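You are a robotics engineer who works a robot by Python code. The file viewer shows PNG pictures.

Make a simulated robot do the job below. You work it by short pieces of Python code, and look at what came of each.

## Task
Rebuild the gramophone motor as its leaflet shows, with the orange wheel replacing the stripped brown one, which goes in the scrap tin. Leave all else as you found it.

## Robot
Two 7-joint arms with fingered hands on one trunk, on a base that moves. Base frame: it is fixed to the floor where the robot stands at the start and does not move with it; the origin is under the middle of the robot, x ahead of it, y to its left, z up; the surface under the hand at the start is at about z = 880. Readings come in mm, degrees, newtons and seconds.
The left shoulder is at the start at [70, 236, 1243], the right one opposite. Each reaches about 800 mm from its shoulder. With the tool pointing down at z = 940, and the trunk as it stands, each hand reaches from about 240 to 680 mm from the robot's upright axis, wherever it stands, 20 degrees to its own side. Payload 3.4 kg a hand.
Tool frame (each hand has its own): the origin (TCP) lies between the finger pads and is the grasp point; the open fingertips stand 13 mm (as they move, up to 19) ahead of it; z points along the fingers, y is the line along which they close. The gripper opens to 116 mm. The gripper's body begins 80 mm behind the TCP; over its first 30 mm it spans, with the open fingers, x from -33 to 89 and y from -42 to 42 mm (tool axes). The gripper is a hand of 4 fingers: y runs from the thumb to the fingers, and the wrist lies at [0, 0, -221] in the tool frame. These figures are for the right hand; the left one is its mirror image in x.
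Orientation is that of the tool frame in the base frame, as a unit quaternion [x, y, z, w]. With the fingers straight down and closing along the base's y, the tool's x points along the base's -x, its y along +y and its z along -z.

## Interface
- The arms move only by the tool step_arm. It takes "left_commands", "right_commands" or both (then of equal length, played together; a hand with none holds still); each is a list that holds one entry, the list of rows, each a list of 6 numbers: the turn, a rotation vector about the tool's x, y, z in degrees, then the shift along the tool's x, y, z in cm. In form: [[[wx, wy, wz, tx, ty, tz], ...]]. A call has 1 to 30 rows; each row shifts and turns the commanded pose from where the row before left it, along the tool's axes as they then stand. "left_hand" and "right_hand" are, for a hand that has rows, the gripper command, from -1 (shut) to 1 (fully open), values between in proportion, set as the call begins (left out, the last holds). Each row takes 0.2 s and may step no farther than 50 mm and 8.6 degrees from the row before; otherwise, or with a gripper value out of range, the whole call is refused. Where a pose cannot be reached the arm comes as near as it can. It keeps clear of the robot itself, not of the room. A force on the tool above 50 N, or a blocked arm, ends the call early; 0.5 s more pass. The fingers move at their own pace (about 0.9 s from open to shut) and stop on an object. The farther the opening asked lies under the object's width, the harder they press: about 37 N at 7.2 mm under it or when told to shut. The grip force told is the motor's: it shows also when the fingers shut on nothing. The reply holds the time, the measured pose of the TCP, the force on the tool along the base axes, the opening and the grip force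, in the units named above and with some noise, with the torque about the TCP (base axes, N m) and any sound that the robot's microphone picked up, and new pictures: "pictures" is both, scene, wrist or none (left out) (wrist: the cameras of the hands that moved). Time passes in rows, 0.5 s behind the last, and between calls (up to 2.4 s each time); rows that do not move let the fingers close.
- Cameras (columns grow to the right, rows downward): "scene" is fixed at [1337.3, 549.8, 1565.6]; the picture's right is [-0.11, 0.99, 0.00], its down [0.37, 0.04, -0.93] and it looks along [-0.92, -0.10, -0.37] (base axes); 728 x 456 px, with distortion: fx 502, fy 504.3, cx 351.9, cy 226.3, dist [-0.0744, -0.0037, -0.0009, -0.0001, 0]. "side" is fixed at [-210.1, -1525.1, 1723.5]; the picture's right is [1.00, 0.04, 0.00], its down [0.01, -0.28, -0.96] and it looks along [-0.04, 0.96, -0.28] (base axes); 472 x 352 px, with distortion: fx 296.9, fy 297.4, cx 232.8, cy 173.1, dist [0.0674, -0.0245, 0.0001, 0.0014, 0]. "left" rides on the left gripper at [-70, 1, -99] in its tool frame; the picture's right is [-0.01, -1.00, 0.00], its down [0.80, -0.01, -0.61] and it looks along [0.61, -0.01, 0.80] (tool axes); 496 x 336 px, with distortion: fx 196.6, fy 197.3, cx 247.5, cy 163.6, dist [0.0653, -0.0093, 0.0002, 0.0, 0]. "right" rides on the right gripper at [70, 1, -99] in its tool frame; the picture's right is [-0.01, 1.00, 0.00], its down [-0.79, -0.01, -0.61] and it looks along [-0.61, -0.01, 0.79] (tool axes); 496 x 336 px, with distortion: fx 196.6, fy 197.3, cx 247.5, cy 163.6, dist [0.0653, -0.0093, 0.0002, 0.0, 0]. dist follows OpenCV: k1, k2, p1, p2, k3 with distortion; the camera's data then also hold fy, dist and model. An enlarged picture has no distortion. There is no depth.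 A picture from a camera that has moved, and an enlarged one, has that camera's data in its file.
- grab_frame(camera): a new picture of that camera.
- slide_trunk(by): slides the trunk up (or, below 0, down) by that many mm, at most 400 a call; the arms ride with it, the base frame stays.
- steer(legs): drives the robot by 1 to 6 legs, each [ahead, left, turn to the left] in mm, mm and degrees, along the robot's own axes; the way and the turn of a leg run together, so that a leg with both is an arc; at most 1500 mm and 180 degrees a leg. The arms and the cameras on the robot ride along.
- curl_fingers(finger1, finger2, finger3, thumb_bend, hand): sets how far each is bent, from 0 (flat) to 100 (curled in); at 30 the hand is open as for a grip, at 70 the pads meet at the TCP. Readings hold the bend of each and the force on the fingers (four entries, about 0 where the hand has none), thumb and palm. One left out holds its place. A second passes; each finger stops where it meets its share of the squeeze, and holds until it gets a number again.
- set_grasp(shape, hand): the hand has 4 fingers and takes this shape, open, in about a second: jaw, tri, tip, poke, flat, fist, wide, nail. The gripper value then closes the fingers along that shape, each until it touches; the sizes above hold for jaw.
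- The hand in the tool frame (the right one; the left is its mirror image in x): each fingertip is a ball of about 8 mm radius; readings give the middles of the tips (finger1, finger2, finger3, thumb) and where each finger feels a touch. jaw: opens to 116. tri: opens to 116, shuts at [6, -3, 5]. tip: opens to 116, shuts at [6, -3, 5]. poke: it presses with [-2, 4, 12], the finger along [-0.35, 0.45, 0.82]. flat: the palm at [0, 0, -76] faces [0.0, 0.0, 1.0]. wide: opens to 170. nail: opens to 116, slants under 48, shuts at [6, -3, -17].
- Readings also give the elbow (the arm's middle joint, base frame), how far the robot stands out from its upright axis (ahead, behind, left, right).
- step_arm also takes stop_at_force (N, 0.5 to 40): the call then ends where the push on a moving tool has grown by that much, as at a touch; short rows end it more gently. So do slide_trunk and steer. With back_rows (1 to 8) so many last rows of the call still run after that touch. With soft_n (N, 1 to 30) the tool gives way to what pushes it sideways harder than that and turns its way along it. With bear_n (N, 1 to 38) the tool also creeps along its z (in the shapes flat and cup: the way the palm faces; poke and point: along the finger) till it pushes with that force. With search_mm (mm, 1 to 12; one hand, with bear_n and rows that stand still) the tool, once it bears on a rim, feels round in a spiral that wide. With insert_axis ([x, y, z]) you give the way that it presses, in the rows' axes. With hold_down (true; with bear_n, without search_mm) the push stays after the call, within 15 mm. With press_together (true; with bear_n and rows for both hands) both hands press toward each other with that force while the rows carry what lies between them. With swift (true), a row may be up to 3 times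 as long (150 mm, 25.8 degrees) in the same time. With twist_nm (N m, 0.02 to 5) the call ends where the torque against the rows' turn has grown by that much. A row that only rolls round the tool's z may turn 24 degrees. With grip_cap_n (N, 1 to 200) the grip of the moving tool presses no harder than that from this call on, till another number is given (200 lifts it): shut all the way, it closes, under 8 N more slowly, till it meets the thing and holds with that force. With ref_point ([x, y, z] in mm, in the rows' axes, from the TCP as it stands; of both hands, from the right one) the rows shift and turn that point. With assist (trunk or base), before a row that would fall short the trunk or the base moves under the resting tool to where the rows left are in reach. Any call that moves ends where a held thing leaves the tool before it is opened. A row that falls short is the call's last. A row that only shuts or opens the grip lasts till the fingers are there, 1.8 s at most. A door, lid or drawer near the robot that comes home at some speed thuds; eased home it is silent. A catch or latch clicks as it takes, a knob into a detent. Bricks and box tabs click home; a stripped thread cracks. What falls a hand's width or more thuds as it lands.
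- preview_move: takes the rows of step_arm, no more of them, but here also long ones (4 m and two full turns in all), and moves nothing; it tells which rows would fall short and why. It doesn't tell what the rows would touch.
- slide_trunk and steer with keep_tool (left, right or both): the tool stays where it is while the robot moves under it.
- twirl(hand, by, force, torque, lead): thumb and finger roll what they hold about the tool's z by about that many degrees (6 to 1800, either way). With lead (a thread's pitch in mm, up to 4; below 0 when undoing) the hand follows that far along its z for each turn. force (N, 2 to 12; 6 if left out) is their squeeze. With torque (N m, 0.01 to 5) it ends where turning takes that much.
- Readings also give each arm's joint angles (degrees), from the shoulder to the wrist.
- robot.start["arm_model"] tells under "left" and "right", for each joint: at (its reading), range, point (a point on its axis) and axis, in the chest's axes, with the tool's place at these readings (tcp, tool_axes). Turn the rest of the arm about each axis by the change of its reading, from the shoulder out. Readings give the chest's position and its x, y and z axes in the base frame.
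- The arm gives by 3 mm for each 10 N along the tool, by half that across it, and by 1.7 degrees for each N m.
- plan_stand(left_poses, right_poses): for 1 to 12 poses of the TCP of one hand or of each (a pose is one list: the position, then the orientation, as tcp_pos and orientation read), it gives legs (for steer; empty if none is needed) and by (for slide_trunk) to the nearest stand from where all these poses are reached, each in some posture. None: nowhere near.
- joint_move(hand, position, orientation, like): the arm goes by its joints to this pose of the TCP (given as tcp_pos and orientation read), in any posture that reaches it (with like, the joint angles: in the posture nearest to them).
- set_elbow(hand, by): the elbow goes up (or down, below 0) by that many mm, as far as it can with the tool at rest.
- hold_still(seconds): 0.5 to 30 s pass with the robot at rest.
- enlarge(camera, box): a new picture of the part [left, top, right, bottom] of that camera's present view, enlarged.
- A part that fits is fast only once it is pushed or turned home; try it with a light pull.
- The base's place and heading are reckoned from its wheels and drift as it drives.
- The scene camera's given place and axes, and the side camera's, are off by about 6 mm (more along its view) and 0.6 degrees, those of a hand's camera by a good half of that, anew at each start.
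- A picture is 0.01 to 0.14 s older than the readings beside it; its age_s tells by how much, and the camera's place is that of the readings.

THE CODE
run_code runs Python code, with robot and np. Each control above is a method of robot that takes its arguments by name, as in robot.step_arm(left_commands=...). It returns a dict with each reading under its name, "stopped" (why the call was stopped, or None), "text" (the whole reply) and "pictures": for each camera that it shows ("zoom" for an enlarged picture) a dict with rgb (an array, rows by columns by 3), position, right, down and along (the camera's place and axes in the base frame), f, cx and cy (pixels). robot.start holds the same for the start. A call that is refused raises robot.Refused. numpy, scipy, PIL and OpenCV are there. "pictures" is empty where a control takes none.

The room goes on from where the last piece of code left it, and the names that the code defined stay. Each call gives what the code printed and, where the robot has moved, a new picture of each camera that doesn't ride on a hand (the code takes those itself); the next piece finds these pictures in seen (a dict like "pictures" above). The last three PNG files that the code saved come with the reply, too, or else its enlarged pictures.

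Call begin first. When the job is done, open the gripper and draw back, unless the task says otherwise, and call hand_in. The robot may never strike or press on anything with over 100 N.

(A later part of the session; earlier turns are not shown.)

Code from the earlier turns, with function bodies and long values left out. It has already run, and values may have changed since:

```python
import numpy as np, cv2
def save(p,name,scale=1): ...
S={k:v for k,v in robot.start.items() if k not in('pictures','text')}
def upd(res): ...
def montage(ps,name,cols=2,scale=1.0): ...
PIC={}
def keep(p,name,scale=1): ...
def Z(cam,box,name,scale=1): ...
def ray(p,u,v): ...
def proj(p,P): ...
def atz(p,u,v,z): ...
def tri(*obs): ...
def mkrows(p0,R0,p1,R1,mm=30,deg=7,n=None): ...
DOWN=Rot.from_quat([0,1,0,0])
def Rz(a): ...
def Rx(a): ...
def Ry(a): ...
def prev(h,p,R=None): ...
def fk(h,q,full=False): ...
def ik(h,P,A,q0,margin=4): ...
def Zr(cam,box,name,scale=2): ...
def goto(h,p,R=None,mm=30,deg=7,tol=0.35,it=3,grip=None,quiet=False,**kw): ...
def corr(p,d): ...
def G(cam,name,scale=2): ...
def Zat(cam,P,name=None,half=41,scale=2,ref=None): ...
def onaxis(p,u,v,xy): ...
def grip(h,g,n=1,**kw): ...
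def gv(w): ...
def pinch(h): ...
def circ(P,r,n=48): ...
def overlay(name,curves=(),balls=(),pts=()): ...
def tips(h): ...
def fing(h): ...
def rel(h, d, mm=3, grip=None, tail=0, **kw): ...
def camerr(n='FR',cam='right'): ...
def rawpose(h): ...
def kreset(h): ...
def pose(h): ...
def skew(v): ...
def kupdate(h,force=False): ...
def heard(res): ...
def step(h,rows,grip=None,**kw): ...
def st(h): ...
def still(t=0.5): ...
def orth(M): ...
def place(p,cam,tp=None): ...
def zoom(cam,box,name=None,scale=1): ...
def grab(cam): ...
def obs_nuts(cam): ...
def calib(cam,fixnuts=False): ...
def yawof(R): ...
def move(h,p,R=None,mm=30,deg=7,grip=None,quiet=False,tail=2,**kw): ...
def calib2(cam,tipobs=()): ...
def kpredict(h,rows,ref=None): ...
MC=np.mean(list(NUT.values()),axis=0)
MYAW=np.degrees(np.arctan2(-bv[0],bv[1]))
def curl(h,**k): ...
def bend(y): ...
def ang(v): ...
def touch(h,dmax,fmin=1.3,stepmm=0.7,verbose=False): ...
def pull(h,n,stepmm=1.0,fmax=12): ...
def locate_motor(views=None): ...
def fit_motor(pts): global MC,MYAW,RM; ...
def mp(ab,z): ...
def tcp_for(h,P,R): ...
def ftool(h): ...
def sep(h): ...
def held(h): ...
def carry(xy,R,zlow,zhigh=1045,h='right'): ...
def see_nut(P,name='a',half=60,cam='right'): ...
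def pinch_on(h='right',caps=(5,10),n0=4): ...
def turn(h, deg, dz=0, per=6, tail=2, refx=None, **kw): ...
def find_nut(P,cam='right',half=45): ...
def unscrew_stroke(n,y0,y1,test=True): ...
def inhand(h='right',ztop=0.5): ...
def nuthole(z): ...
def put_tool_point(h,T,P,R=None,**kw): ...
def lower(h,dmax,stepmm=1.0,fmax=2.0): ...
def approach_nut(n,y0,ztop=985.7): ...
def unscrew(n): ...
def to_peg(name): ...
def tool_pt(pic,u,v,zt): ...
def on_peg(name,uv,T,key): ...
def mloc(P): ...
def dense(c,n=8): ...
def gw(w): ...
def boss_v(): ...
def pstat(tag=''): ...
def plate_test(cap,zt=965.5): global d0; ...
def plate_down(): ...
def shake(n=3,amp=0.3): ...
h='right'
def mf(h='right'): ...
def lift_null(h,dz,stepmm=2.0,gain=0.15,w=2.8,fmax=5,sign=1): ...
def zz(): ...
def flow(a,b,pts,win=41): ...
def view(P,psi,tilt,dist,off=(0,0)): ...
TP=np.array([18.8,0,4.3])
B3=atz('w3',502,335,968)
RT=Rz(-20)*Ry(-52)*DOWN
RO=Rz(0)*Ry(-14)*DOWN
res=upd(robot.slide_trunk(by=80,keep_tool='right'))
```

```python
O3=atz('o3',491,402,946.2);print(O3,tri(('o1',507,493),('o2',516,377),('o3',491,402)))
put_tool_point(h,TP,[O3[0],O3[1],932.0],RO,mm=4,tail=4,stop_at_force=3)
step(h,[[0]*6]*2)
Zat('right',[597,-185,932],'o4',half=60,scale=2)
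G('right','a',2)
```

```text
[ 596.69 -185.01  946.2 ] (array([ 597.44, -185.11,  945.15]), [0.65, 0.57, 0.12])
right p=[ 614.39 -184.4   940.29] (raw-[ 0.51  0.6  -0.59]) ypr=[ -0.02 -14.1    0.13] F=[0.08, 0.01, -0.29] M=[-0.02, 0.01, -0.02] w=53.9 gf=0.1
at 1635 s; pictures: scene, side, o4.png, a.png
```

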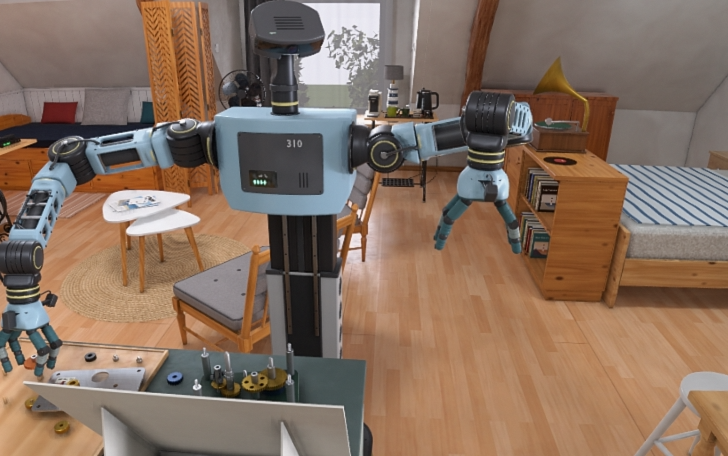

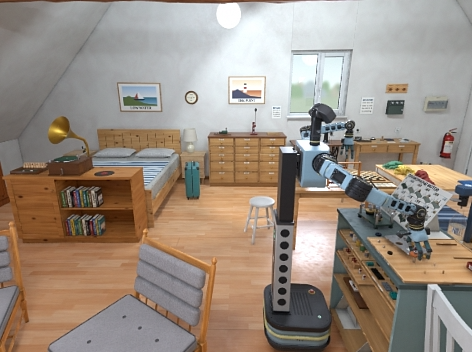

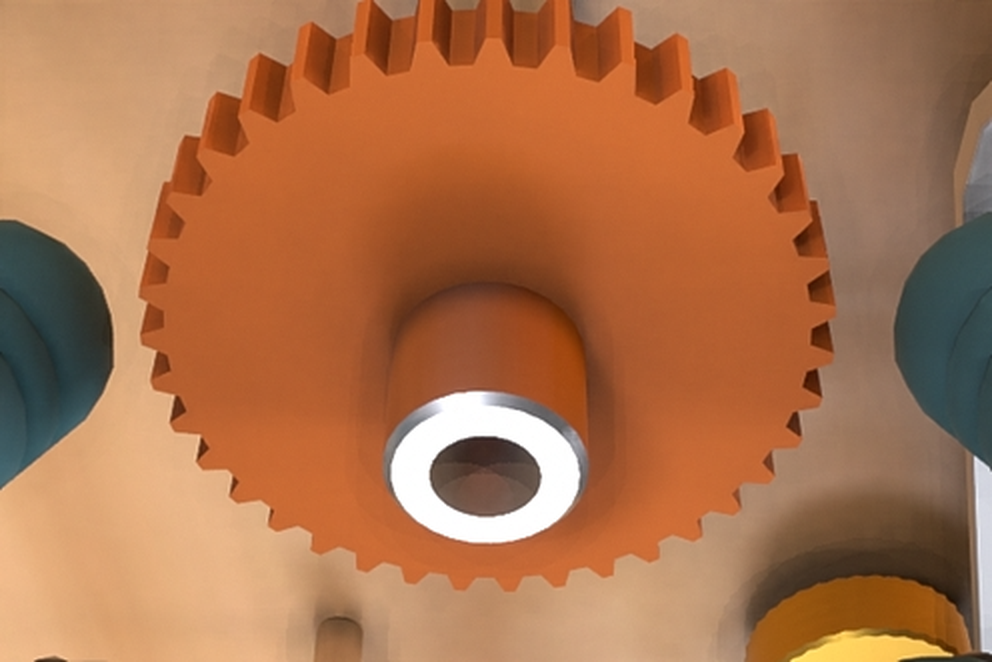

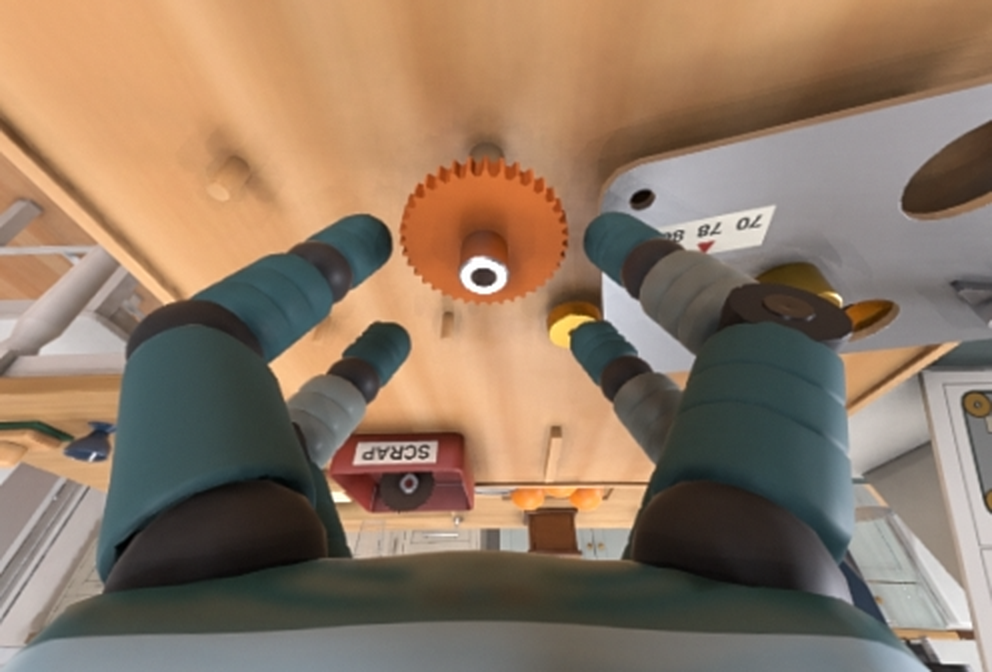

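```python
from scipy.optimize import least_squares
def fitdisc(pic,rim,hub,r=22.6,hh=10.5,x0=None):
    def res(x):
        o=[np.linalg.norm((atz(pic,u,v,x[2])-x)[:2])-r for u,v in rim]
        o+=list((atz(pic,*hub,x[2]+hh)-x)[:2])
        return o
    s=least_squares(res,x0);return s.x,np.round(s.fun,2)
X,r=fitdisc('o4',[(495,38),(511,591),(139,293),(836,312),(201,466),(771,478),(242,115),(740,140)],(485,476),x0=[597,-185,935])
print(X,r,'pinch',pose(h)[0]+pose(h)[1].apply(TP))
```

```text
[ 596.27 -185.72  936.26] [ 0.24 -0.02  0.    0.14 -0.22 -0.03  0.1  -0.33  0.23 -0.03] pinch [ 597.2  -184.39  931.54]
at 1635 s; pictures: none, as the robot has not moved
```

```python
rel(h,[-0.6,-1.2,1.2],tail=3);print(pose(h)[0]+pose(h)[1].apply(TP))
grip(h,gv(46),4,grip_cap_n=8);print(st(h),fing(h))
grip(h,gv(42),4,grip_cap_n=8);print(st(h),fing(h))
grip(h,gv(35.5),5,grip_cap_n=8);print(st(h),fing(h),S.get('right_touch'))
curl(h,finger2=50,finger3=50);still(0.5);print(st(h),fing(h),S.get('right_touch'))
Z('right',[180,60,310,160],'o5',2)
```

```text
[ 596.74 -185.55  932.17]
right p=[ 613.93 -185.57  940.93] (raw-[ 0.27  0.17 -1.23]) ypr=[ -0.02 -14.11   0.14] F=[-0.06, -0.21, -0.05] M=[-0.01, 0.0, -0.01] w=46.6 gf=0.0 ff=[0.0, 0.0, 0.1, 0.0, 0.1, 0.1] tips=[[18.9, 31.0, 4.3], [-19.3, 30.5, 4.0], [-19.5, -31.0, 5.0], [18.6, -31.4, 4.2]]
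right p=[ 613.93 -185.57  940.93] (raw-[ 0.27  0.07 -1.23]) ypr=[ -0.02 -14.11   0.14] F=[-0.08, -0.01, 0.19] M=[-0.03, 0.03, -0.01] w=42.7 gf=0.0 ff=[0.1, 0.1, 0.1, 0.0, 0.2, 0.1] tips=[[18.6, 28.8, 3.7], [-18.8, 28.2, 5.0], [-19.1, -28.9, 4.2], [18.6, -29.0, 5.1]]
right p=[ 613.93 -185.57  940.93] (raw-[ 0.17 -0.13 -1.23]) ypr=[ -0.02 -14.11   0.14] F=[-0.15, -0.09, 0.48] M=[0.01, 0.03, 0.01] w=36.6 gf=6.6 ff=[2.5, 0.0, 0.0, 0.0, 2.8, 0.0] tips=[[18.3, 27.9, 5.8], [-18.9, 23.1, 4.2], [-18.3, -23.0, 3.9], [18.7, -26.9, 5.5]] [[19.2, 21.7, 4.3], None, None, [17.5, -20.4, 5.6]]
right p=[ 613.93 -185.57  940.93] (raw-[ 0.17 -0.03 -1.33]) ypr=[ -0.02 -14.11   0.14] F=[0.0, -0.21, 0.52] M=[0.0, 0.04, 0.0] w=38.6 gf=6.4 ff=[6.7, 0.1, 0.0, 0.0, 6.6, 0.0] tips=[[18.9, 27.3, 5.2], [-18.6, 29.6, 5.2], [-19.0, -28.8, 5.4], [18.5, -26.6, 5.1]] [[20.1, 22.7, 4.6], None, None, [18.0, -21.3, 4.7]]
at 1642 s; pictures: scene, side, o5.png
```

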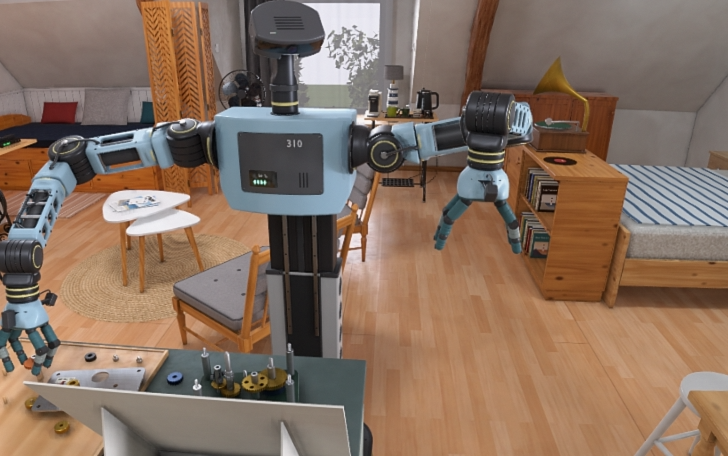

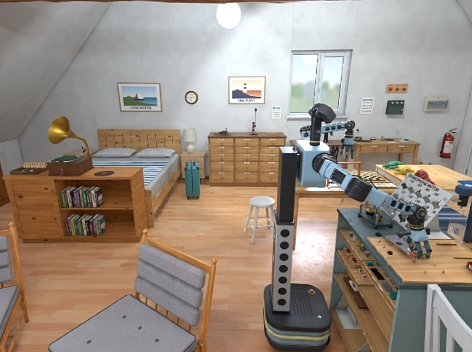

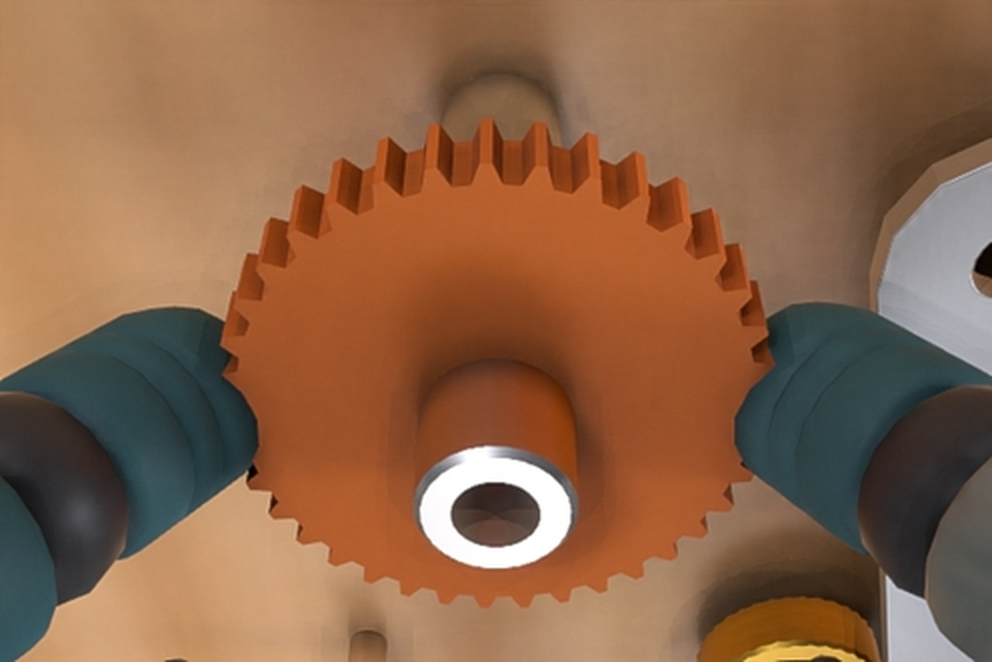

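```python
OPICK=pose(h)
ok=lift_null(h,24,4.0,gain=0.2,w=0.4,fmax=2)
Z('right',[180,60,310,160],'o6',2)
Zat('side',np.array([597,-185,945]),'c',half=25,scale=2)
```

```text
[ 613.7 -185.7  944.7] [-0.15  0.14 -0.91] [0.0, -0.03, 0.0] 38.8 [6.6, 0.0, 0.1, 0.1, 6.6, 0.1]
[ 613.5 -185.6  948.8] [-0.13 -0.1  -0.18] [0.02, 0.0, 0.0] 38.8 [6.5, 0.1, 0.1, 0.1, 6.6, 0.0]
[ 613.3 -185.6  952.8] [ 0.3   0.41 -0.61] [-0.01, 0.01, -0.01] 38.8 [6.4, 0.0, 0.0, 0.1, 6.5, 0.0]
[ 613.1 -185.7  956.8] [ 0.26  0.21 -0.78] [0.01, -0.01, -0.01] 38.8 [6.5, 0.0, 0.0, 0.0, 6.6, 0.1]
[ 612.9 -185.5  960.7] [-0.09 -0.13 -0.62] [0.01, -0.03, -0.01] 38.8 [6.5, 0.0, 0.1, 0.1, 6.4, 0.0]
[ 612.7 -185.7  964.7] [ 0.04 -0.17 -0.43] [0.0, -0.01, 0.01] 38.7 [6.5, 0.0, 0.0, 0.0, 6.6, 0.0]
at 1651 s; pictures: scene, side, o6.png, c.png
```

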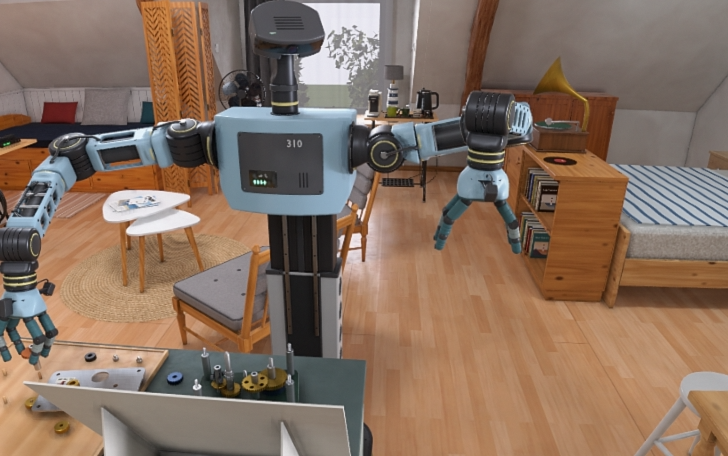

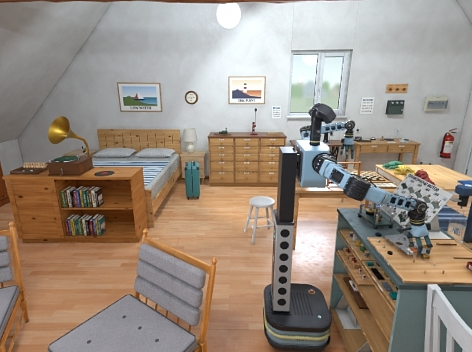

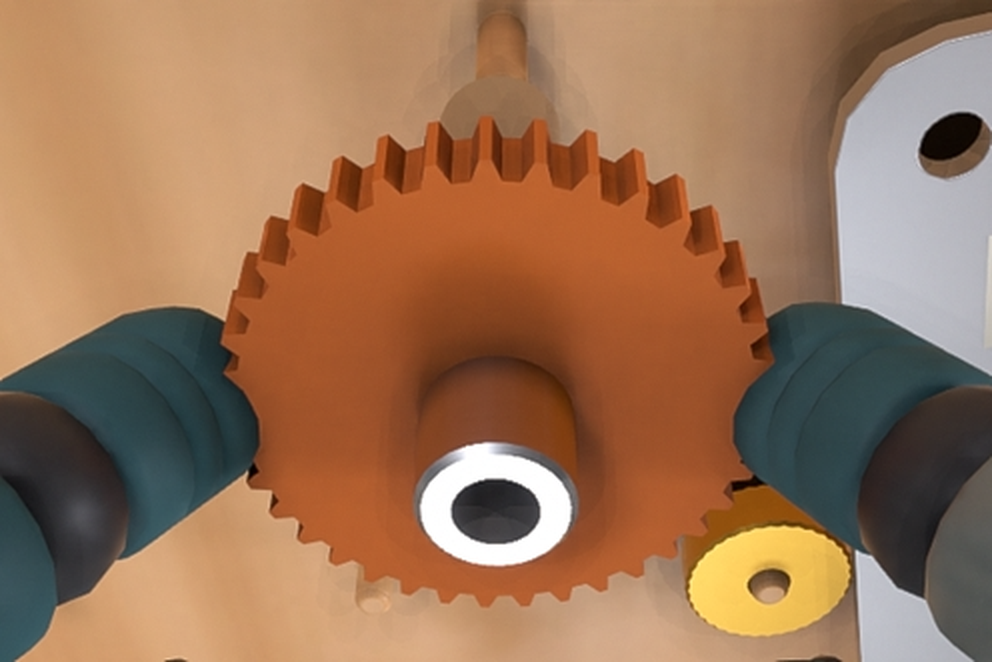

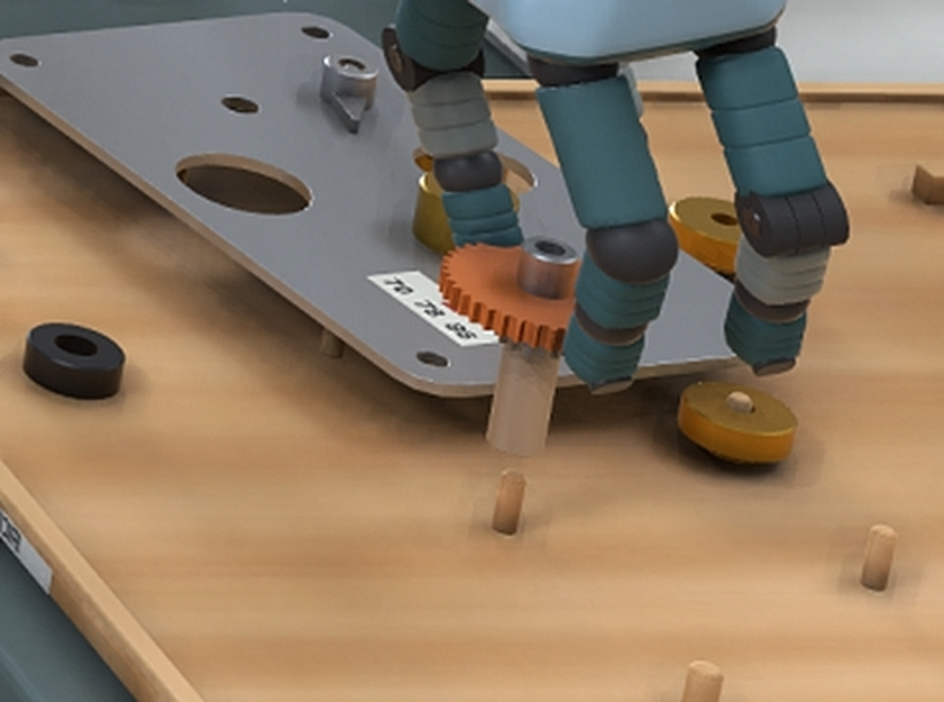

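```python
def totool(pic,X):
    p,R=PIC[pic]['tool'];return R.inv().apply(np.array(X)-p)
X,r=fitdisc('o5',[(486,160),(487,607),(379,172),(593,168),(276,519),(701,533),(293,217),(680,207)],(496,514),r=22.7,x0=[597,-185,935]);print(X,r)
ft=atz('o5',500,72,X[2]-46.2);ft[0]+=6.4;print('foot',ft)
T_DISC=totool('o5',X);T_FOOT=totool('o5',ft);ax=(T_FOOT-T_DISC)/np.linalg.norm(T_FOOT-T_DISC);print(T_DISC,T_FOOT,RO.apply(ax))
PIN=atz('pin1',494,381,954);print('pin',PIN,mloc(PIN),'spindle',mloc(atz('pin1',54,296,1008.5)), 'pin z by brown axis',onaxis('pin1',494,381,B3), 'pin foot',onaxis('pin1',503,120,B3[:2]+3*Rz(82.3).apply([-1,0,0])[:2]))
rel(h,[0,0,112],mm=6,tail=0)
RI=Rz(MYAW+68)*Ry(-14)*DOWN
res=move(h,[615,30,1078],Rz(35)*Ry(-14)*DOWN,mm=12,deg=3,tail=0,quiet=True);assert not res['stopped']
res=put_tool_point(h,T_FOOT,[B3[0],B3[1],1026],RI,mm=12,deg=3,tail=1,quiet=True);assert not res['stopped']
res=put_tool_point(h,T_FOOT,[B3[0],B3[1],980],RI,mm=5,deg=3,tail=4)
for i in range(2): step(h,[[0]*6]*2)
print(fing(h))
Z('right',[180,60,310,160],'o7',2)
Zat('right',[B3[0],B3[1],945],'pin2',half=36,scale=2)
Zat('scene',np.array([MC[0]+10,MC[1],975]),'c',half=41,scale=1.4)
```

```text
[ 595.67 -185.26  936.35] [-0.34  0.08  0.16  0.11 -0.35 -0.39  0.23  0.2   0.58  0.05]
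foot [ 596.67 -184.88  890.15]
[18.82  0.3  -0.01] [29.12  0.57 45.04] [ 0.02  0.01 -1.  ]
pin [587.62 266.14 954.  ] [-6.85 -2.52] spindle [  3.06 -31.78] pin z by brown axis (np.float64(956.9), 0.1) pin foot (np.float64(911.9), -0.3)
right p=[ 591.44  282.95 1031.35] (raw-[0.56 0.75 0.55]) ypr=[ 80.28 -14.04  -0.01] F=[0.14, 0.06, -0.51] M=[0.01, -0.01, 0.01] w=38.6 gf=6.2
ff=[6.4, 0.0, 0.1, 0.0, 6.4, 0.0] tips=[[18.9, 27.3, 5.2], [-18.6, 29.6, 5.2], [-19.0, -28.8, 5.4], [19.0, -25.4, 3.9]]
at 1669 s; pictures: scene, side, o7.png, pin2.png, c.png
```

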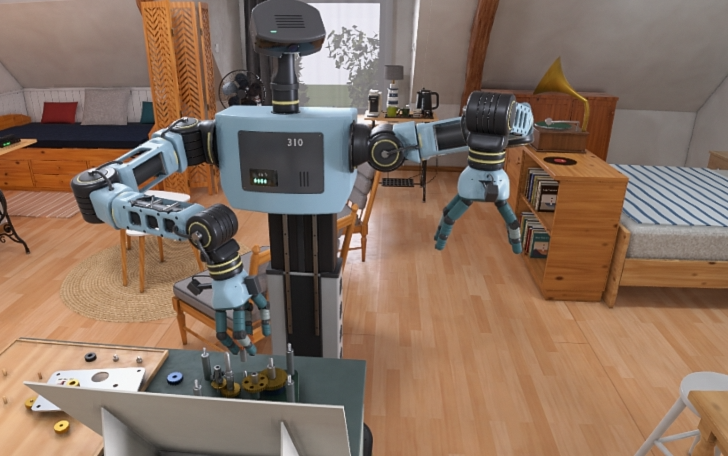

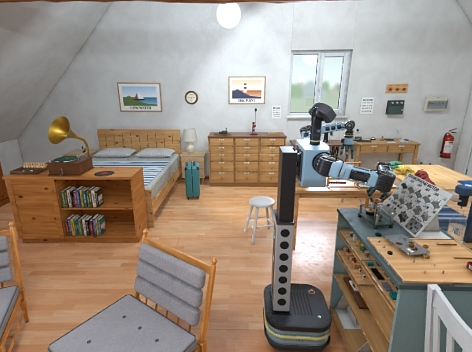

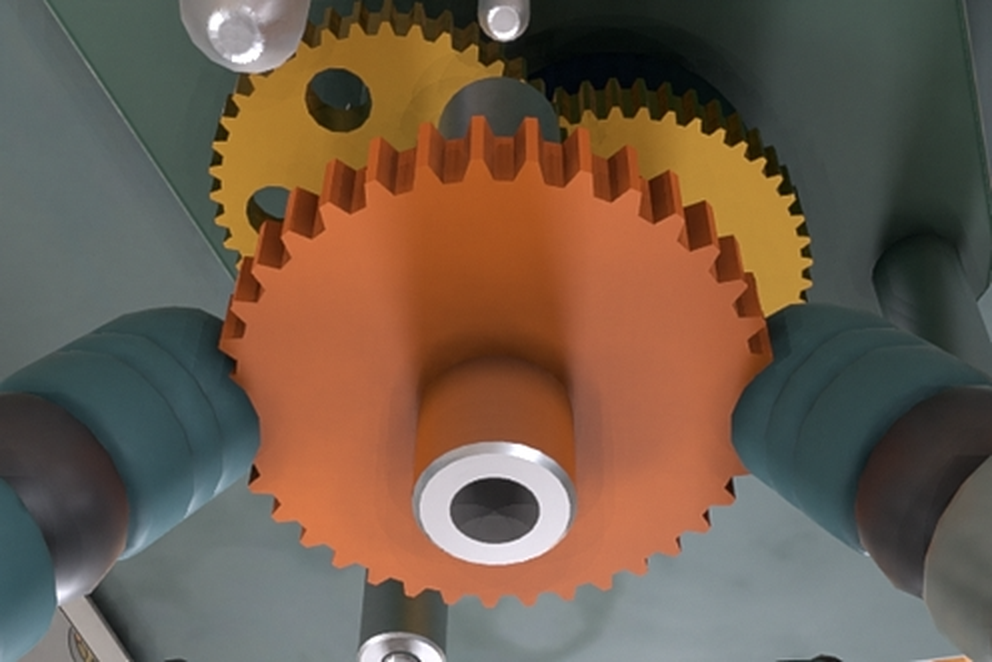

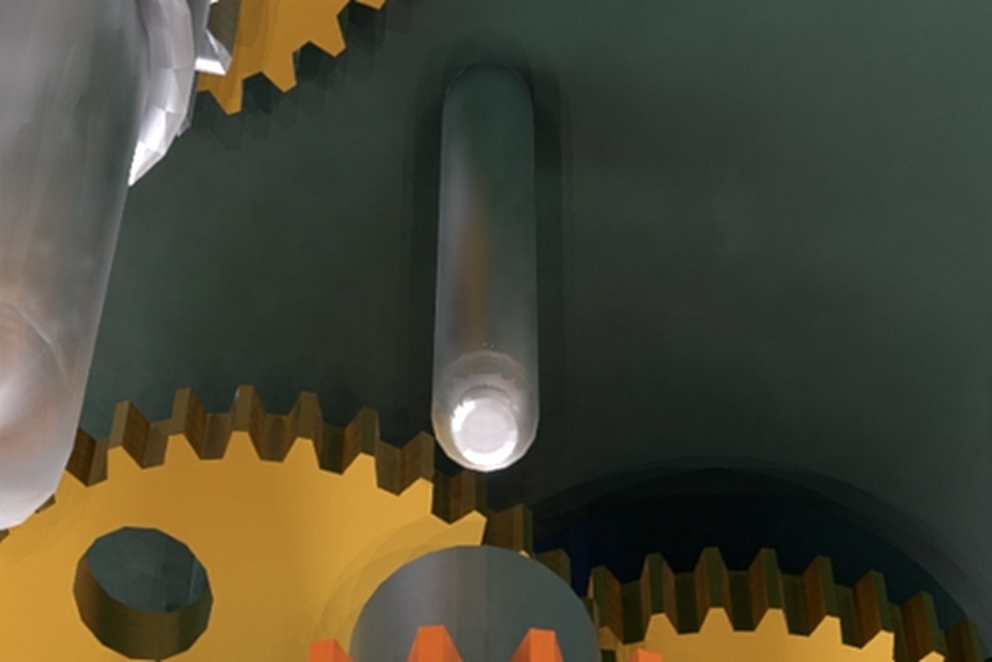

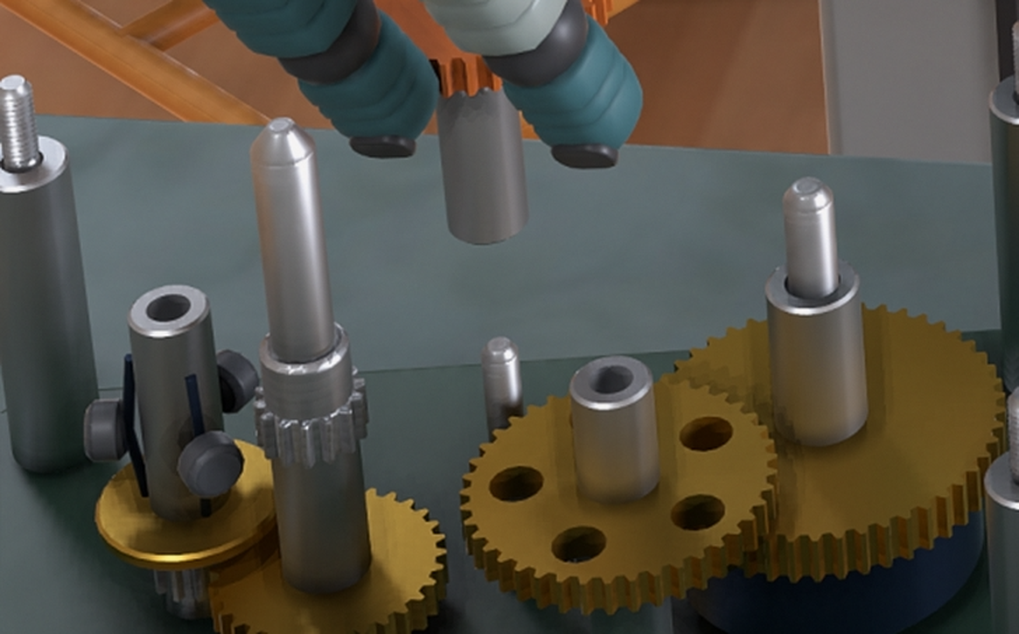

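```python
p,R=pose(h);F=p+R.apply(T_FOOT);u=Rz(MYAW+68).apply([1,0,0])
print('foot by hand',F,'foot by pic',atz('pin2',479,545,F[2])+6.4*u)
for z in (955,957): print('pin top',z,atz('pin2',484,427,z))
print('pin base',atz('pin2',488,63,911.5)+3*u)
# scene: pin axis vs foot
Ps=atz('c',500,345,957);o=PIC['c']['position']
def scene_lat(pic,uvpin,zpin,uvfoot):
    P=atz(pic,*uvpin,zpin);return onaxis(pic,*uvfoot,P)
print(Ps,scene_lat('c',(500,345),957,(488,227)),scene_lat('c',(500,345),957,(505,410)),scene_lat('c',(500,345),957,(480,110)))
```

```text
foot by hand [587.96 265.97 980.59] foot by pic [587.94 266.47 980.59]
pin top 955 [587.82 266.18 955.  ]
pin top 957 [587.65 265.29 957.  ]
pin base [587.57 265.92 911.5 ]
[588.49 262.62 957.  ] (np.float64(979.9), -0.1) (np.float64(944.3), -0.2) (np.float64(1002.0), 0.5)
at 1669 s; pictures: none, as the robot has not moved
```

```python
rel(h,[-0.3,-0.3,-8],mm=2,tail=3);print(st(h))
f=lower(h,11.5,2.0,fmax=0.8)
p,R=pose(h);F=p+R.apply(T_FOOT);print(F)
Z('right',[180,40,310,140],'a',2)
Zat('scene',np.array([MC[0]+10,MC[1],975]),'c',half=41,scale=1.4)
```

```text
right p=[ 590.77  282.28 1023.54] (raw-[-0.67 -0.68  0.36]) ypr=[ 80.28 -14.02   0.  ] F=[0.28, 0.17, -0.16] M=[0.06, -0.06, -0.01] w=38.6 gf=6.7
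(np.float64(1021.6), [-0.2, -0.4, -0.3])
(np.float64(1019.5), [0.1, 0.0, -0.3])
(np.float64(1017.8), [-0.1, 0.1, -0.3])
(np.float64(1016.0), [0.0, -0.0, -0.8])
(np.float64(1014.1), [-0.1, -0.4, -0.7])
(np.float64(1012.0), [0.5, -0.2, -1.1])
[587.15 264.59 961.29]
at 1676 s; pictures: scene, side, a.png, c.png
```

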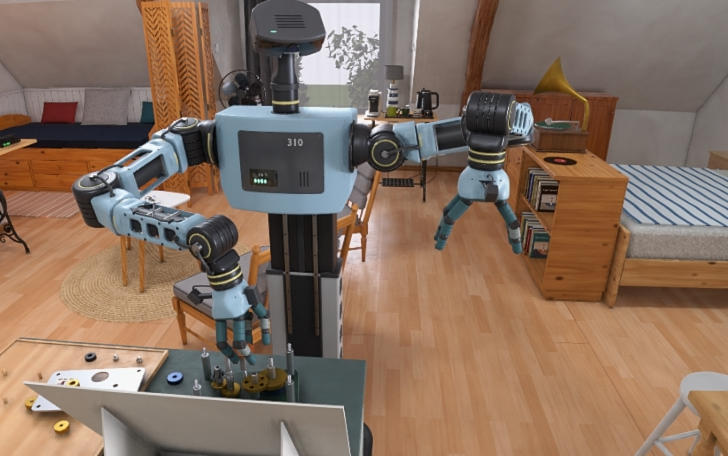

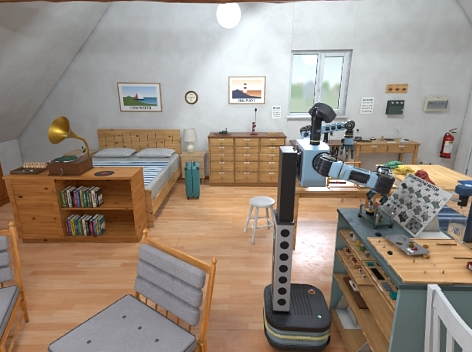

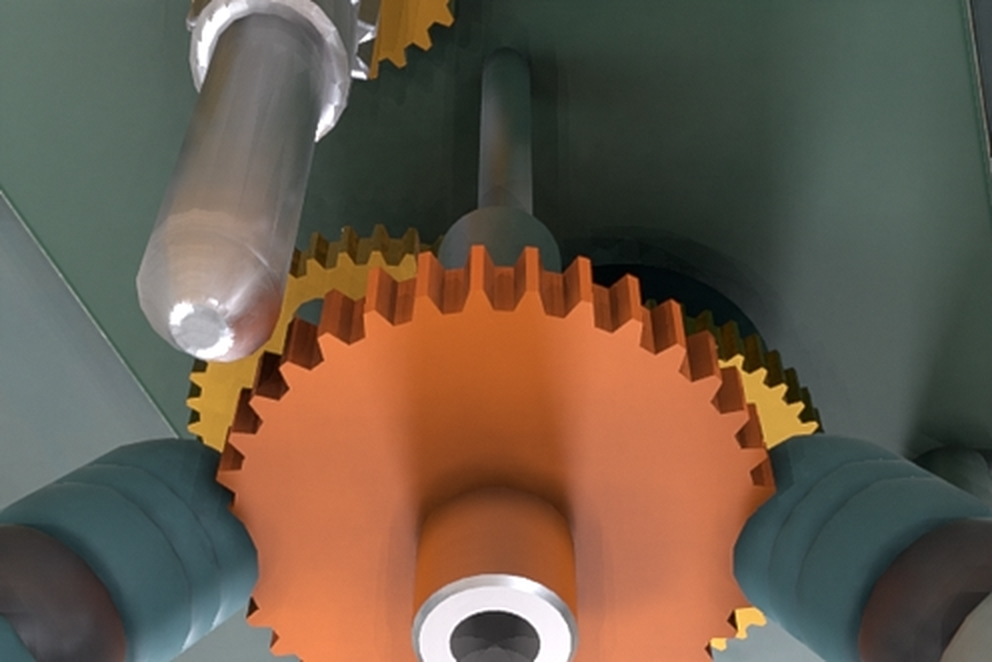

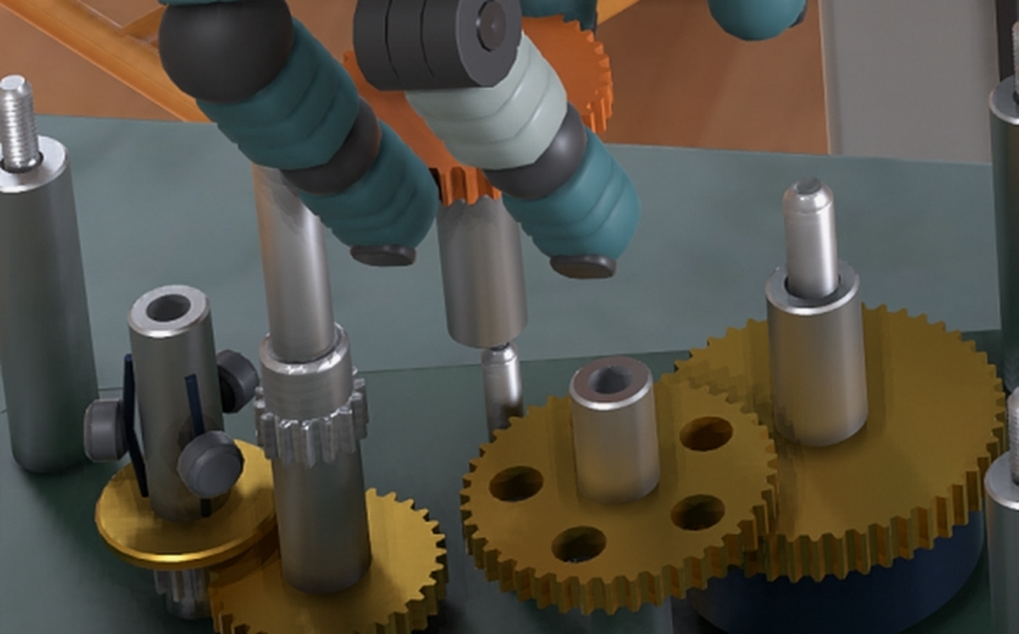

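```python
rel(h,[-0.3,1.7,0],tail=4);print(st(h))
Z('right',[205,55,285,110],'a',2)
Zat('scene',np.array([MC[0]+10,MC[1]-3,965]),'c',half=20,scale=1.4)
```

```text
right p=[ 590.44  283.1  1012.21] (raw-[ 0.46 -1.1   0.99]) ypr=[ 80.28 -13.99  -0.  ] F=[0.06, 0.1, -0.09] M=[0.02, -0.02, -0.03] w=38.6 gf=6.4
at 1677 s; pictures: scene, side, a.png, c.png
```

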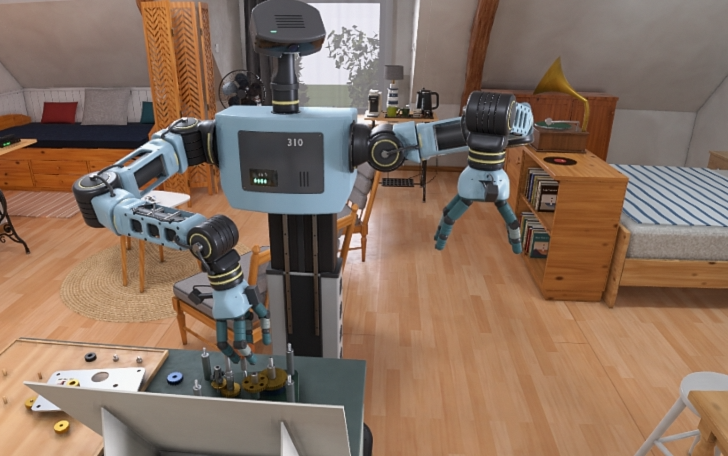

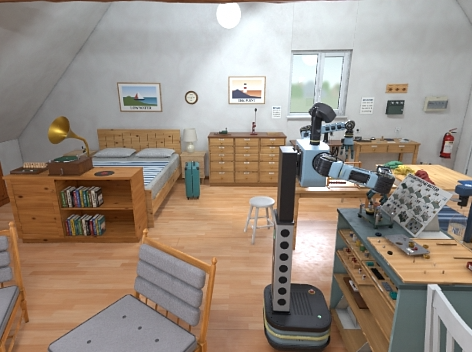

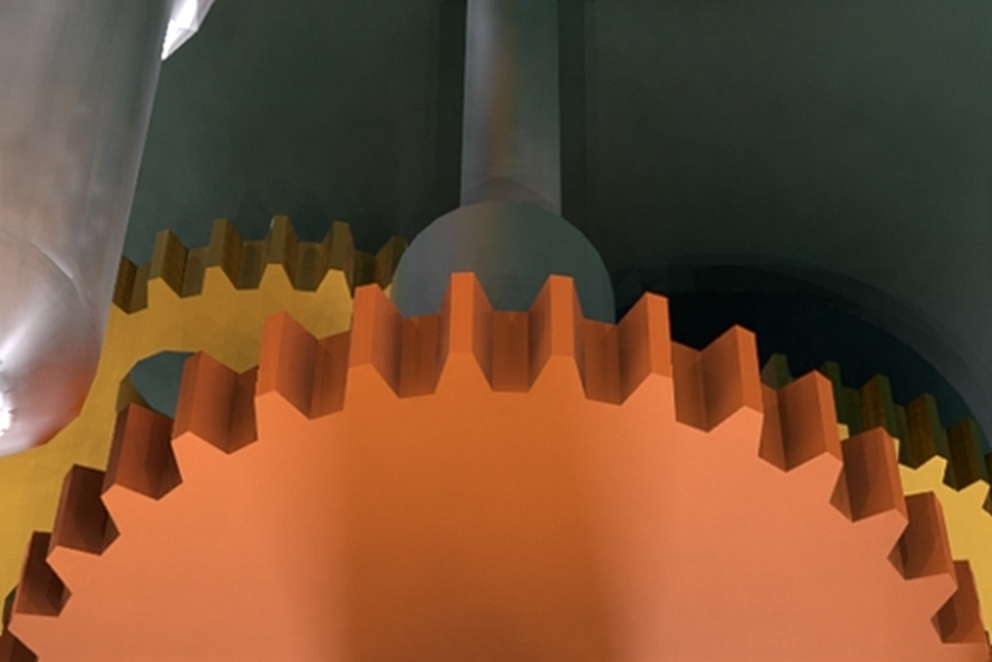

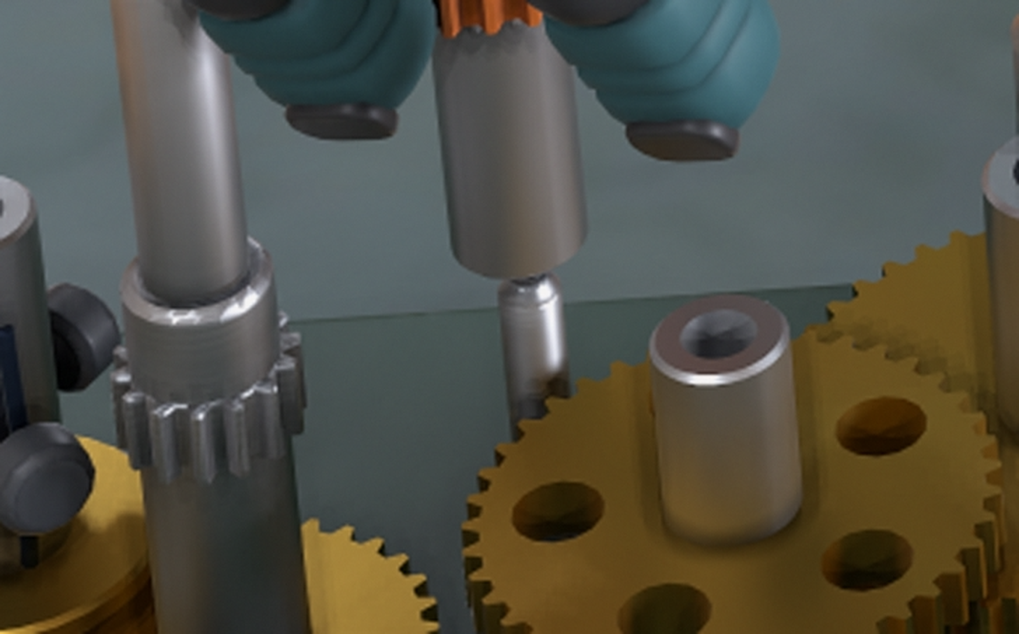

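```python
rel(h,[-0.4,0.5,0],tail=3)
def ins(n,dz,dy=0.0,dx=0.0,fmax=0.9):
    for i in range(n):
        res=rel(h,[dx,dy,-dz],mm=1,tail=3);f=mf();p,R=pose(h)
        print((p+R.apply(T_FOOT)).round(1),f,S['right_finger forces'])
        if f[2]>fmax or res['stopped']: return False
    return True
ok=ins(6,1.5,0.05)
Z('right',[180,60,310,160],'a',2)
Zat('scene',np.array([MC[0]+10,MC[1]-3,965]),'c',half=30,scale=1.4)
```

```text
[586.4 266.8 960. ] [-0.41 -0.11 -0.69] [6.4, 0.0, 0.1, 0.1, 6.4, 0.0]
[586.4 267.  958.5] [ 0.36  0.36 -0.48] [6.4, 0.1, 0.1, 0.1, 6.5, 0.0]
[586.5 266.9 957.1] [ 0.18 -0.08 -0.43] [6.4, 0.1, 0.0, 0.1, 6.4, 0.1]
[586.6 267.  955.6] [ 0.03  0.23 -0.47] [6.4, 0.0, 0.1, 0.1, 6.6, 0.0]
[586.6 267.  954.2] [-0.23 -0.14 -0.36] [6.3, 0.0, 0.0, 0.0, 6.6, 0.1]
[586.6 267.  952.7] [-0.48  0.23 -0.59] [6.6, 0.1, 0.0, 0.0, 6.5, 0.0]
at 1684 s; pictures: scene, side, a.png, c.png
```

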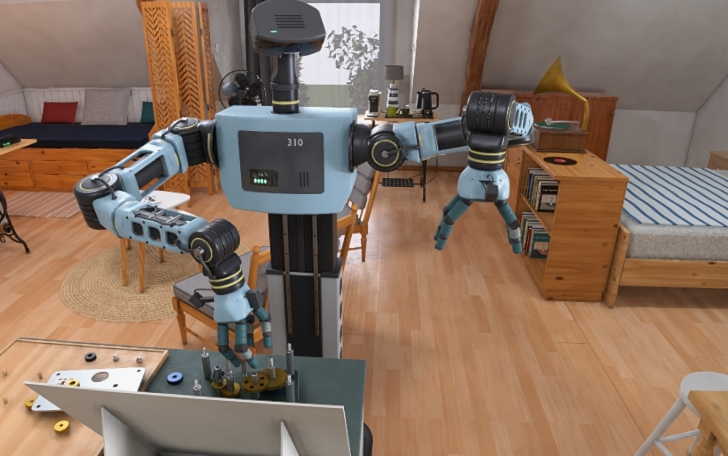

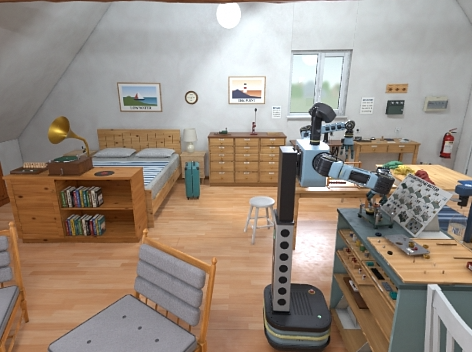

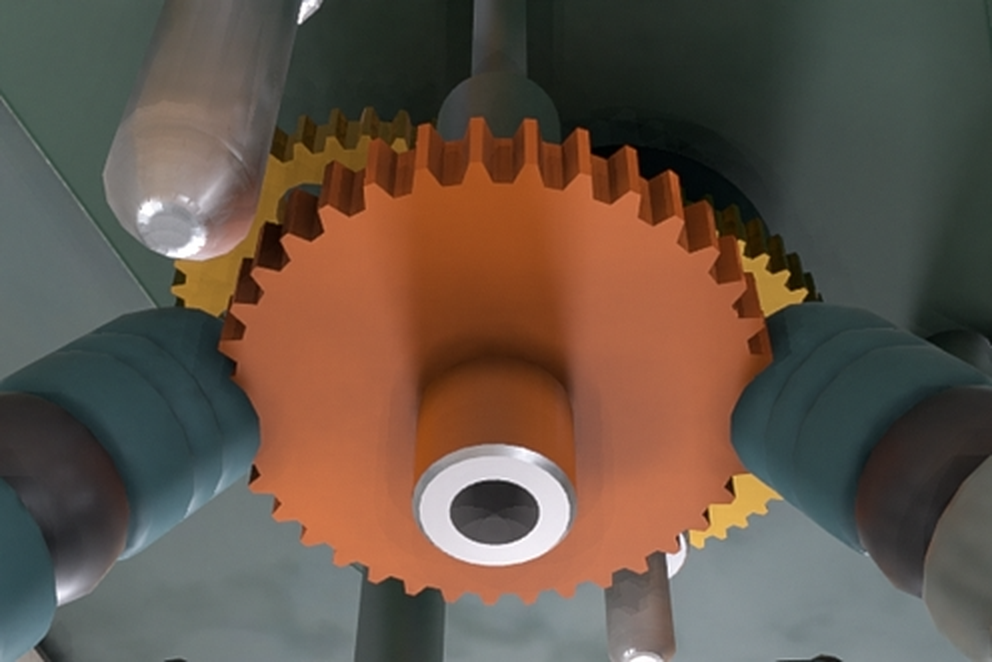

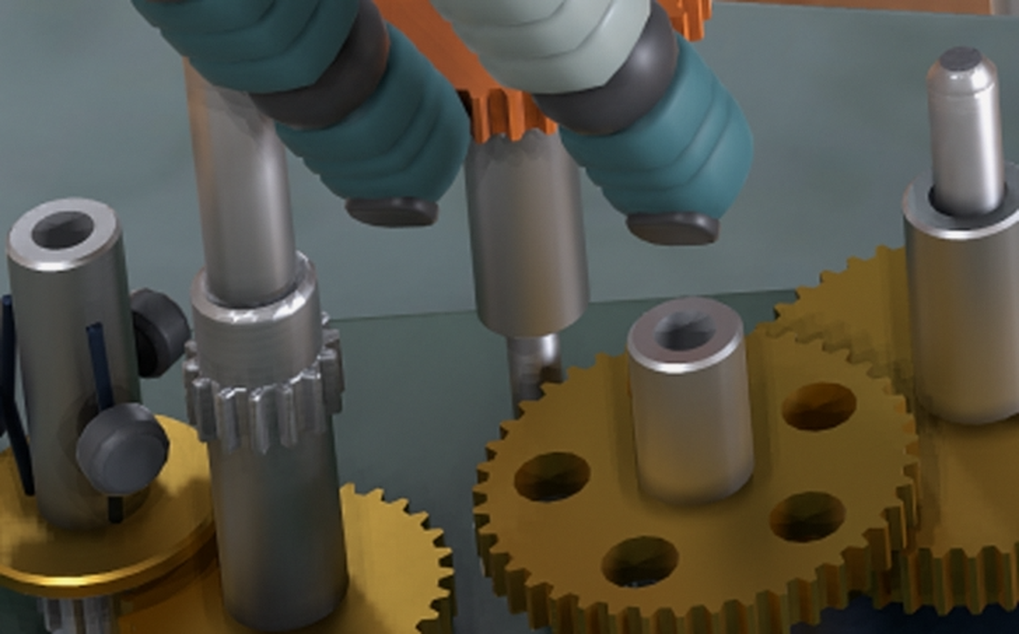

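```python
def ins2(ztarget,dz,fmax=0.9,gain=0.15):
    while True:
        p,R=pose(h);z=(p+R.apply(T_FOOT))[2]
        if z<ztarget+0.3: return True
        f=mf();d=np.clip(f[:2]*gain,-0.4,0.4)*(np.abs(f[:2])>0.6)
        res=rel(h,[d[0],d[1],-min(dz,z-ztarget)],mm=1,tail=3);f=mf();p,R=pose(h)
        print((p+R.apply(T_FOOT)).round(1),f,S['right_finger forces'])
        if f[2]>fmax or res['stopped']: return False
ok=ins2(932,2.5)
if ok: ok=ins2(922,1.5)
Z('right',[160,50,330,165],'a',2)
Zat('scene',np.array([MC[0]+10,MC[1]-3,965]),'c',half=30,scale=1.4)
```

```text
[586.5 266.8 950.1] [ 0.39  0.02 -0.71] [6.4, 0.0, 0.1, 0.1, 6.4, 0.0]
[586.6 266.7 947.6] [ 0.04 -0.03 -0.35] [6.4, 0.0, 0.1, 0.1, 6.6, 0.0]
[586.6 266.7 945.3] [ 0.1  -0.11 -0.64] [6.4, 0.1, 0.0, 0.1, 6.4, 0.0]
[586.5 266.7 942.8] [ 0.35  0.02 -0.64] [6.5, 0.0, 0.0, 0.0, 6.5, 0.0]
[586.5 266.5 940.4] [ 0.22 -0.11 -0.43] [6.4, 0.0, 0.0, 0.0, 6.7, 0.0]
[586.5 266.6 937.9] [ 0.55 -0.25 -0.42] [6.1, 0.0, 0.0, 0.0, 6.9, 0.1]
[586.5 266.9 935.5] [ 0.16 -0.12 -0.47] [6.4, 0.0, 0.0, 0.0, 6.6, 0.0]
[586.4 266.9 932.9] [-0.1  -0.03 -0.53] [6.5, 0.1, 0.0, 0.0, 6.5, 0.0]
[586.4 266.7 932. ] [ 0.44  0.08 -0.58] [6.4, 0.1, 0.0, 0.1, 6.7, 0.0]
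[586.5 266.6 930.5] [-0.04 -0.01 -0.64] [6.4, 0.1, 0.0, 0.0, 6.5, 0.1]
[586.5 266.6 929. ] [ 0.06  0.   -0.69] [6.4, 0.0, 0.0, 0.1, 6.5, 0.0]
[586.6 266.4 927.6] [ 0.37  0.23 -0.23] [6.4, 0.0, 0.0, 0.0, 6.6, 0.0]
[586.6 266.4 926.3] [ 0.15  0.13 -0.38] [6.6, 0.1, 0.0, 0.0, 6.5, 0.1]
[586.5 266.3 924.8] [ 0.54  0.47 -0.56] [6.4, 0.0, 0.1, 0.0, 6.8, 0.0]
[586.6 266.1 923.4] [ 0.11 -0.1  -0.35] [6.6, 0.1, 0.0, 0.0, 6.5, 0.0]
[586.5 266.1 922. ] [ 0.03 -0.07 -0.16] [6.2, 0.0, 0.0, 0.1, 7.0, 0.0]
at 1703 s; pictures: scene, side, a.png, c.png
```

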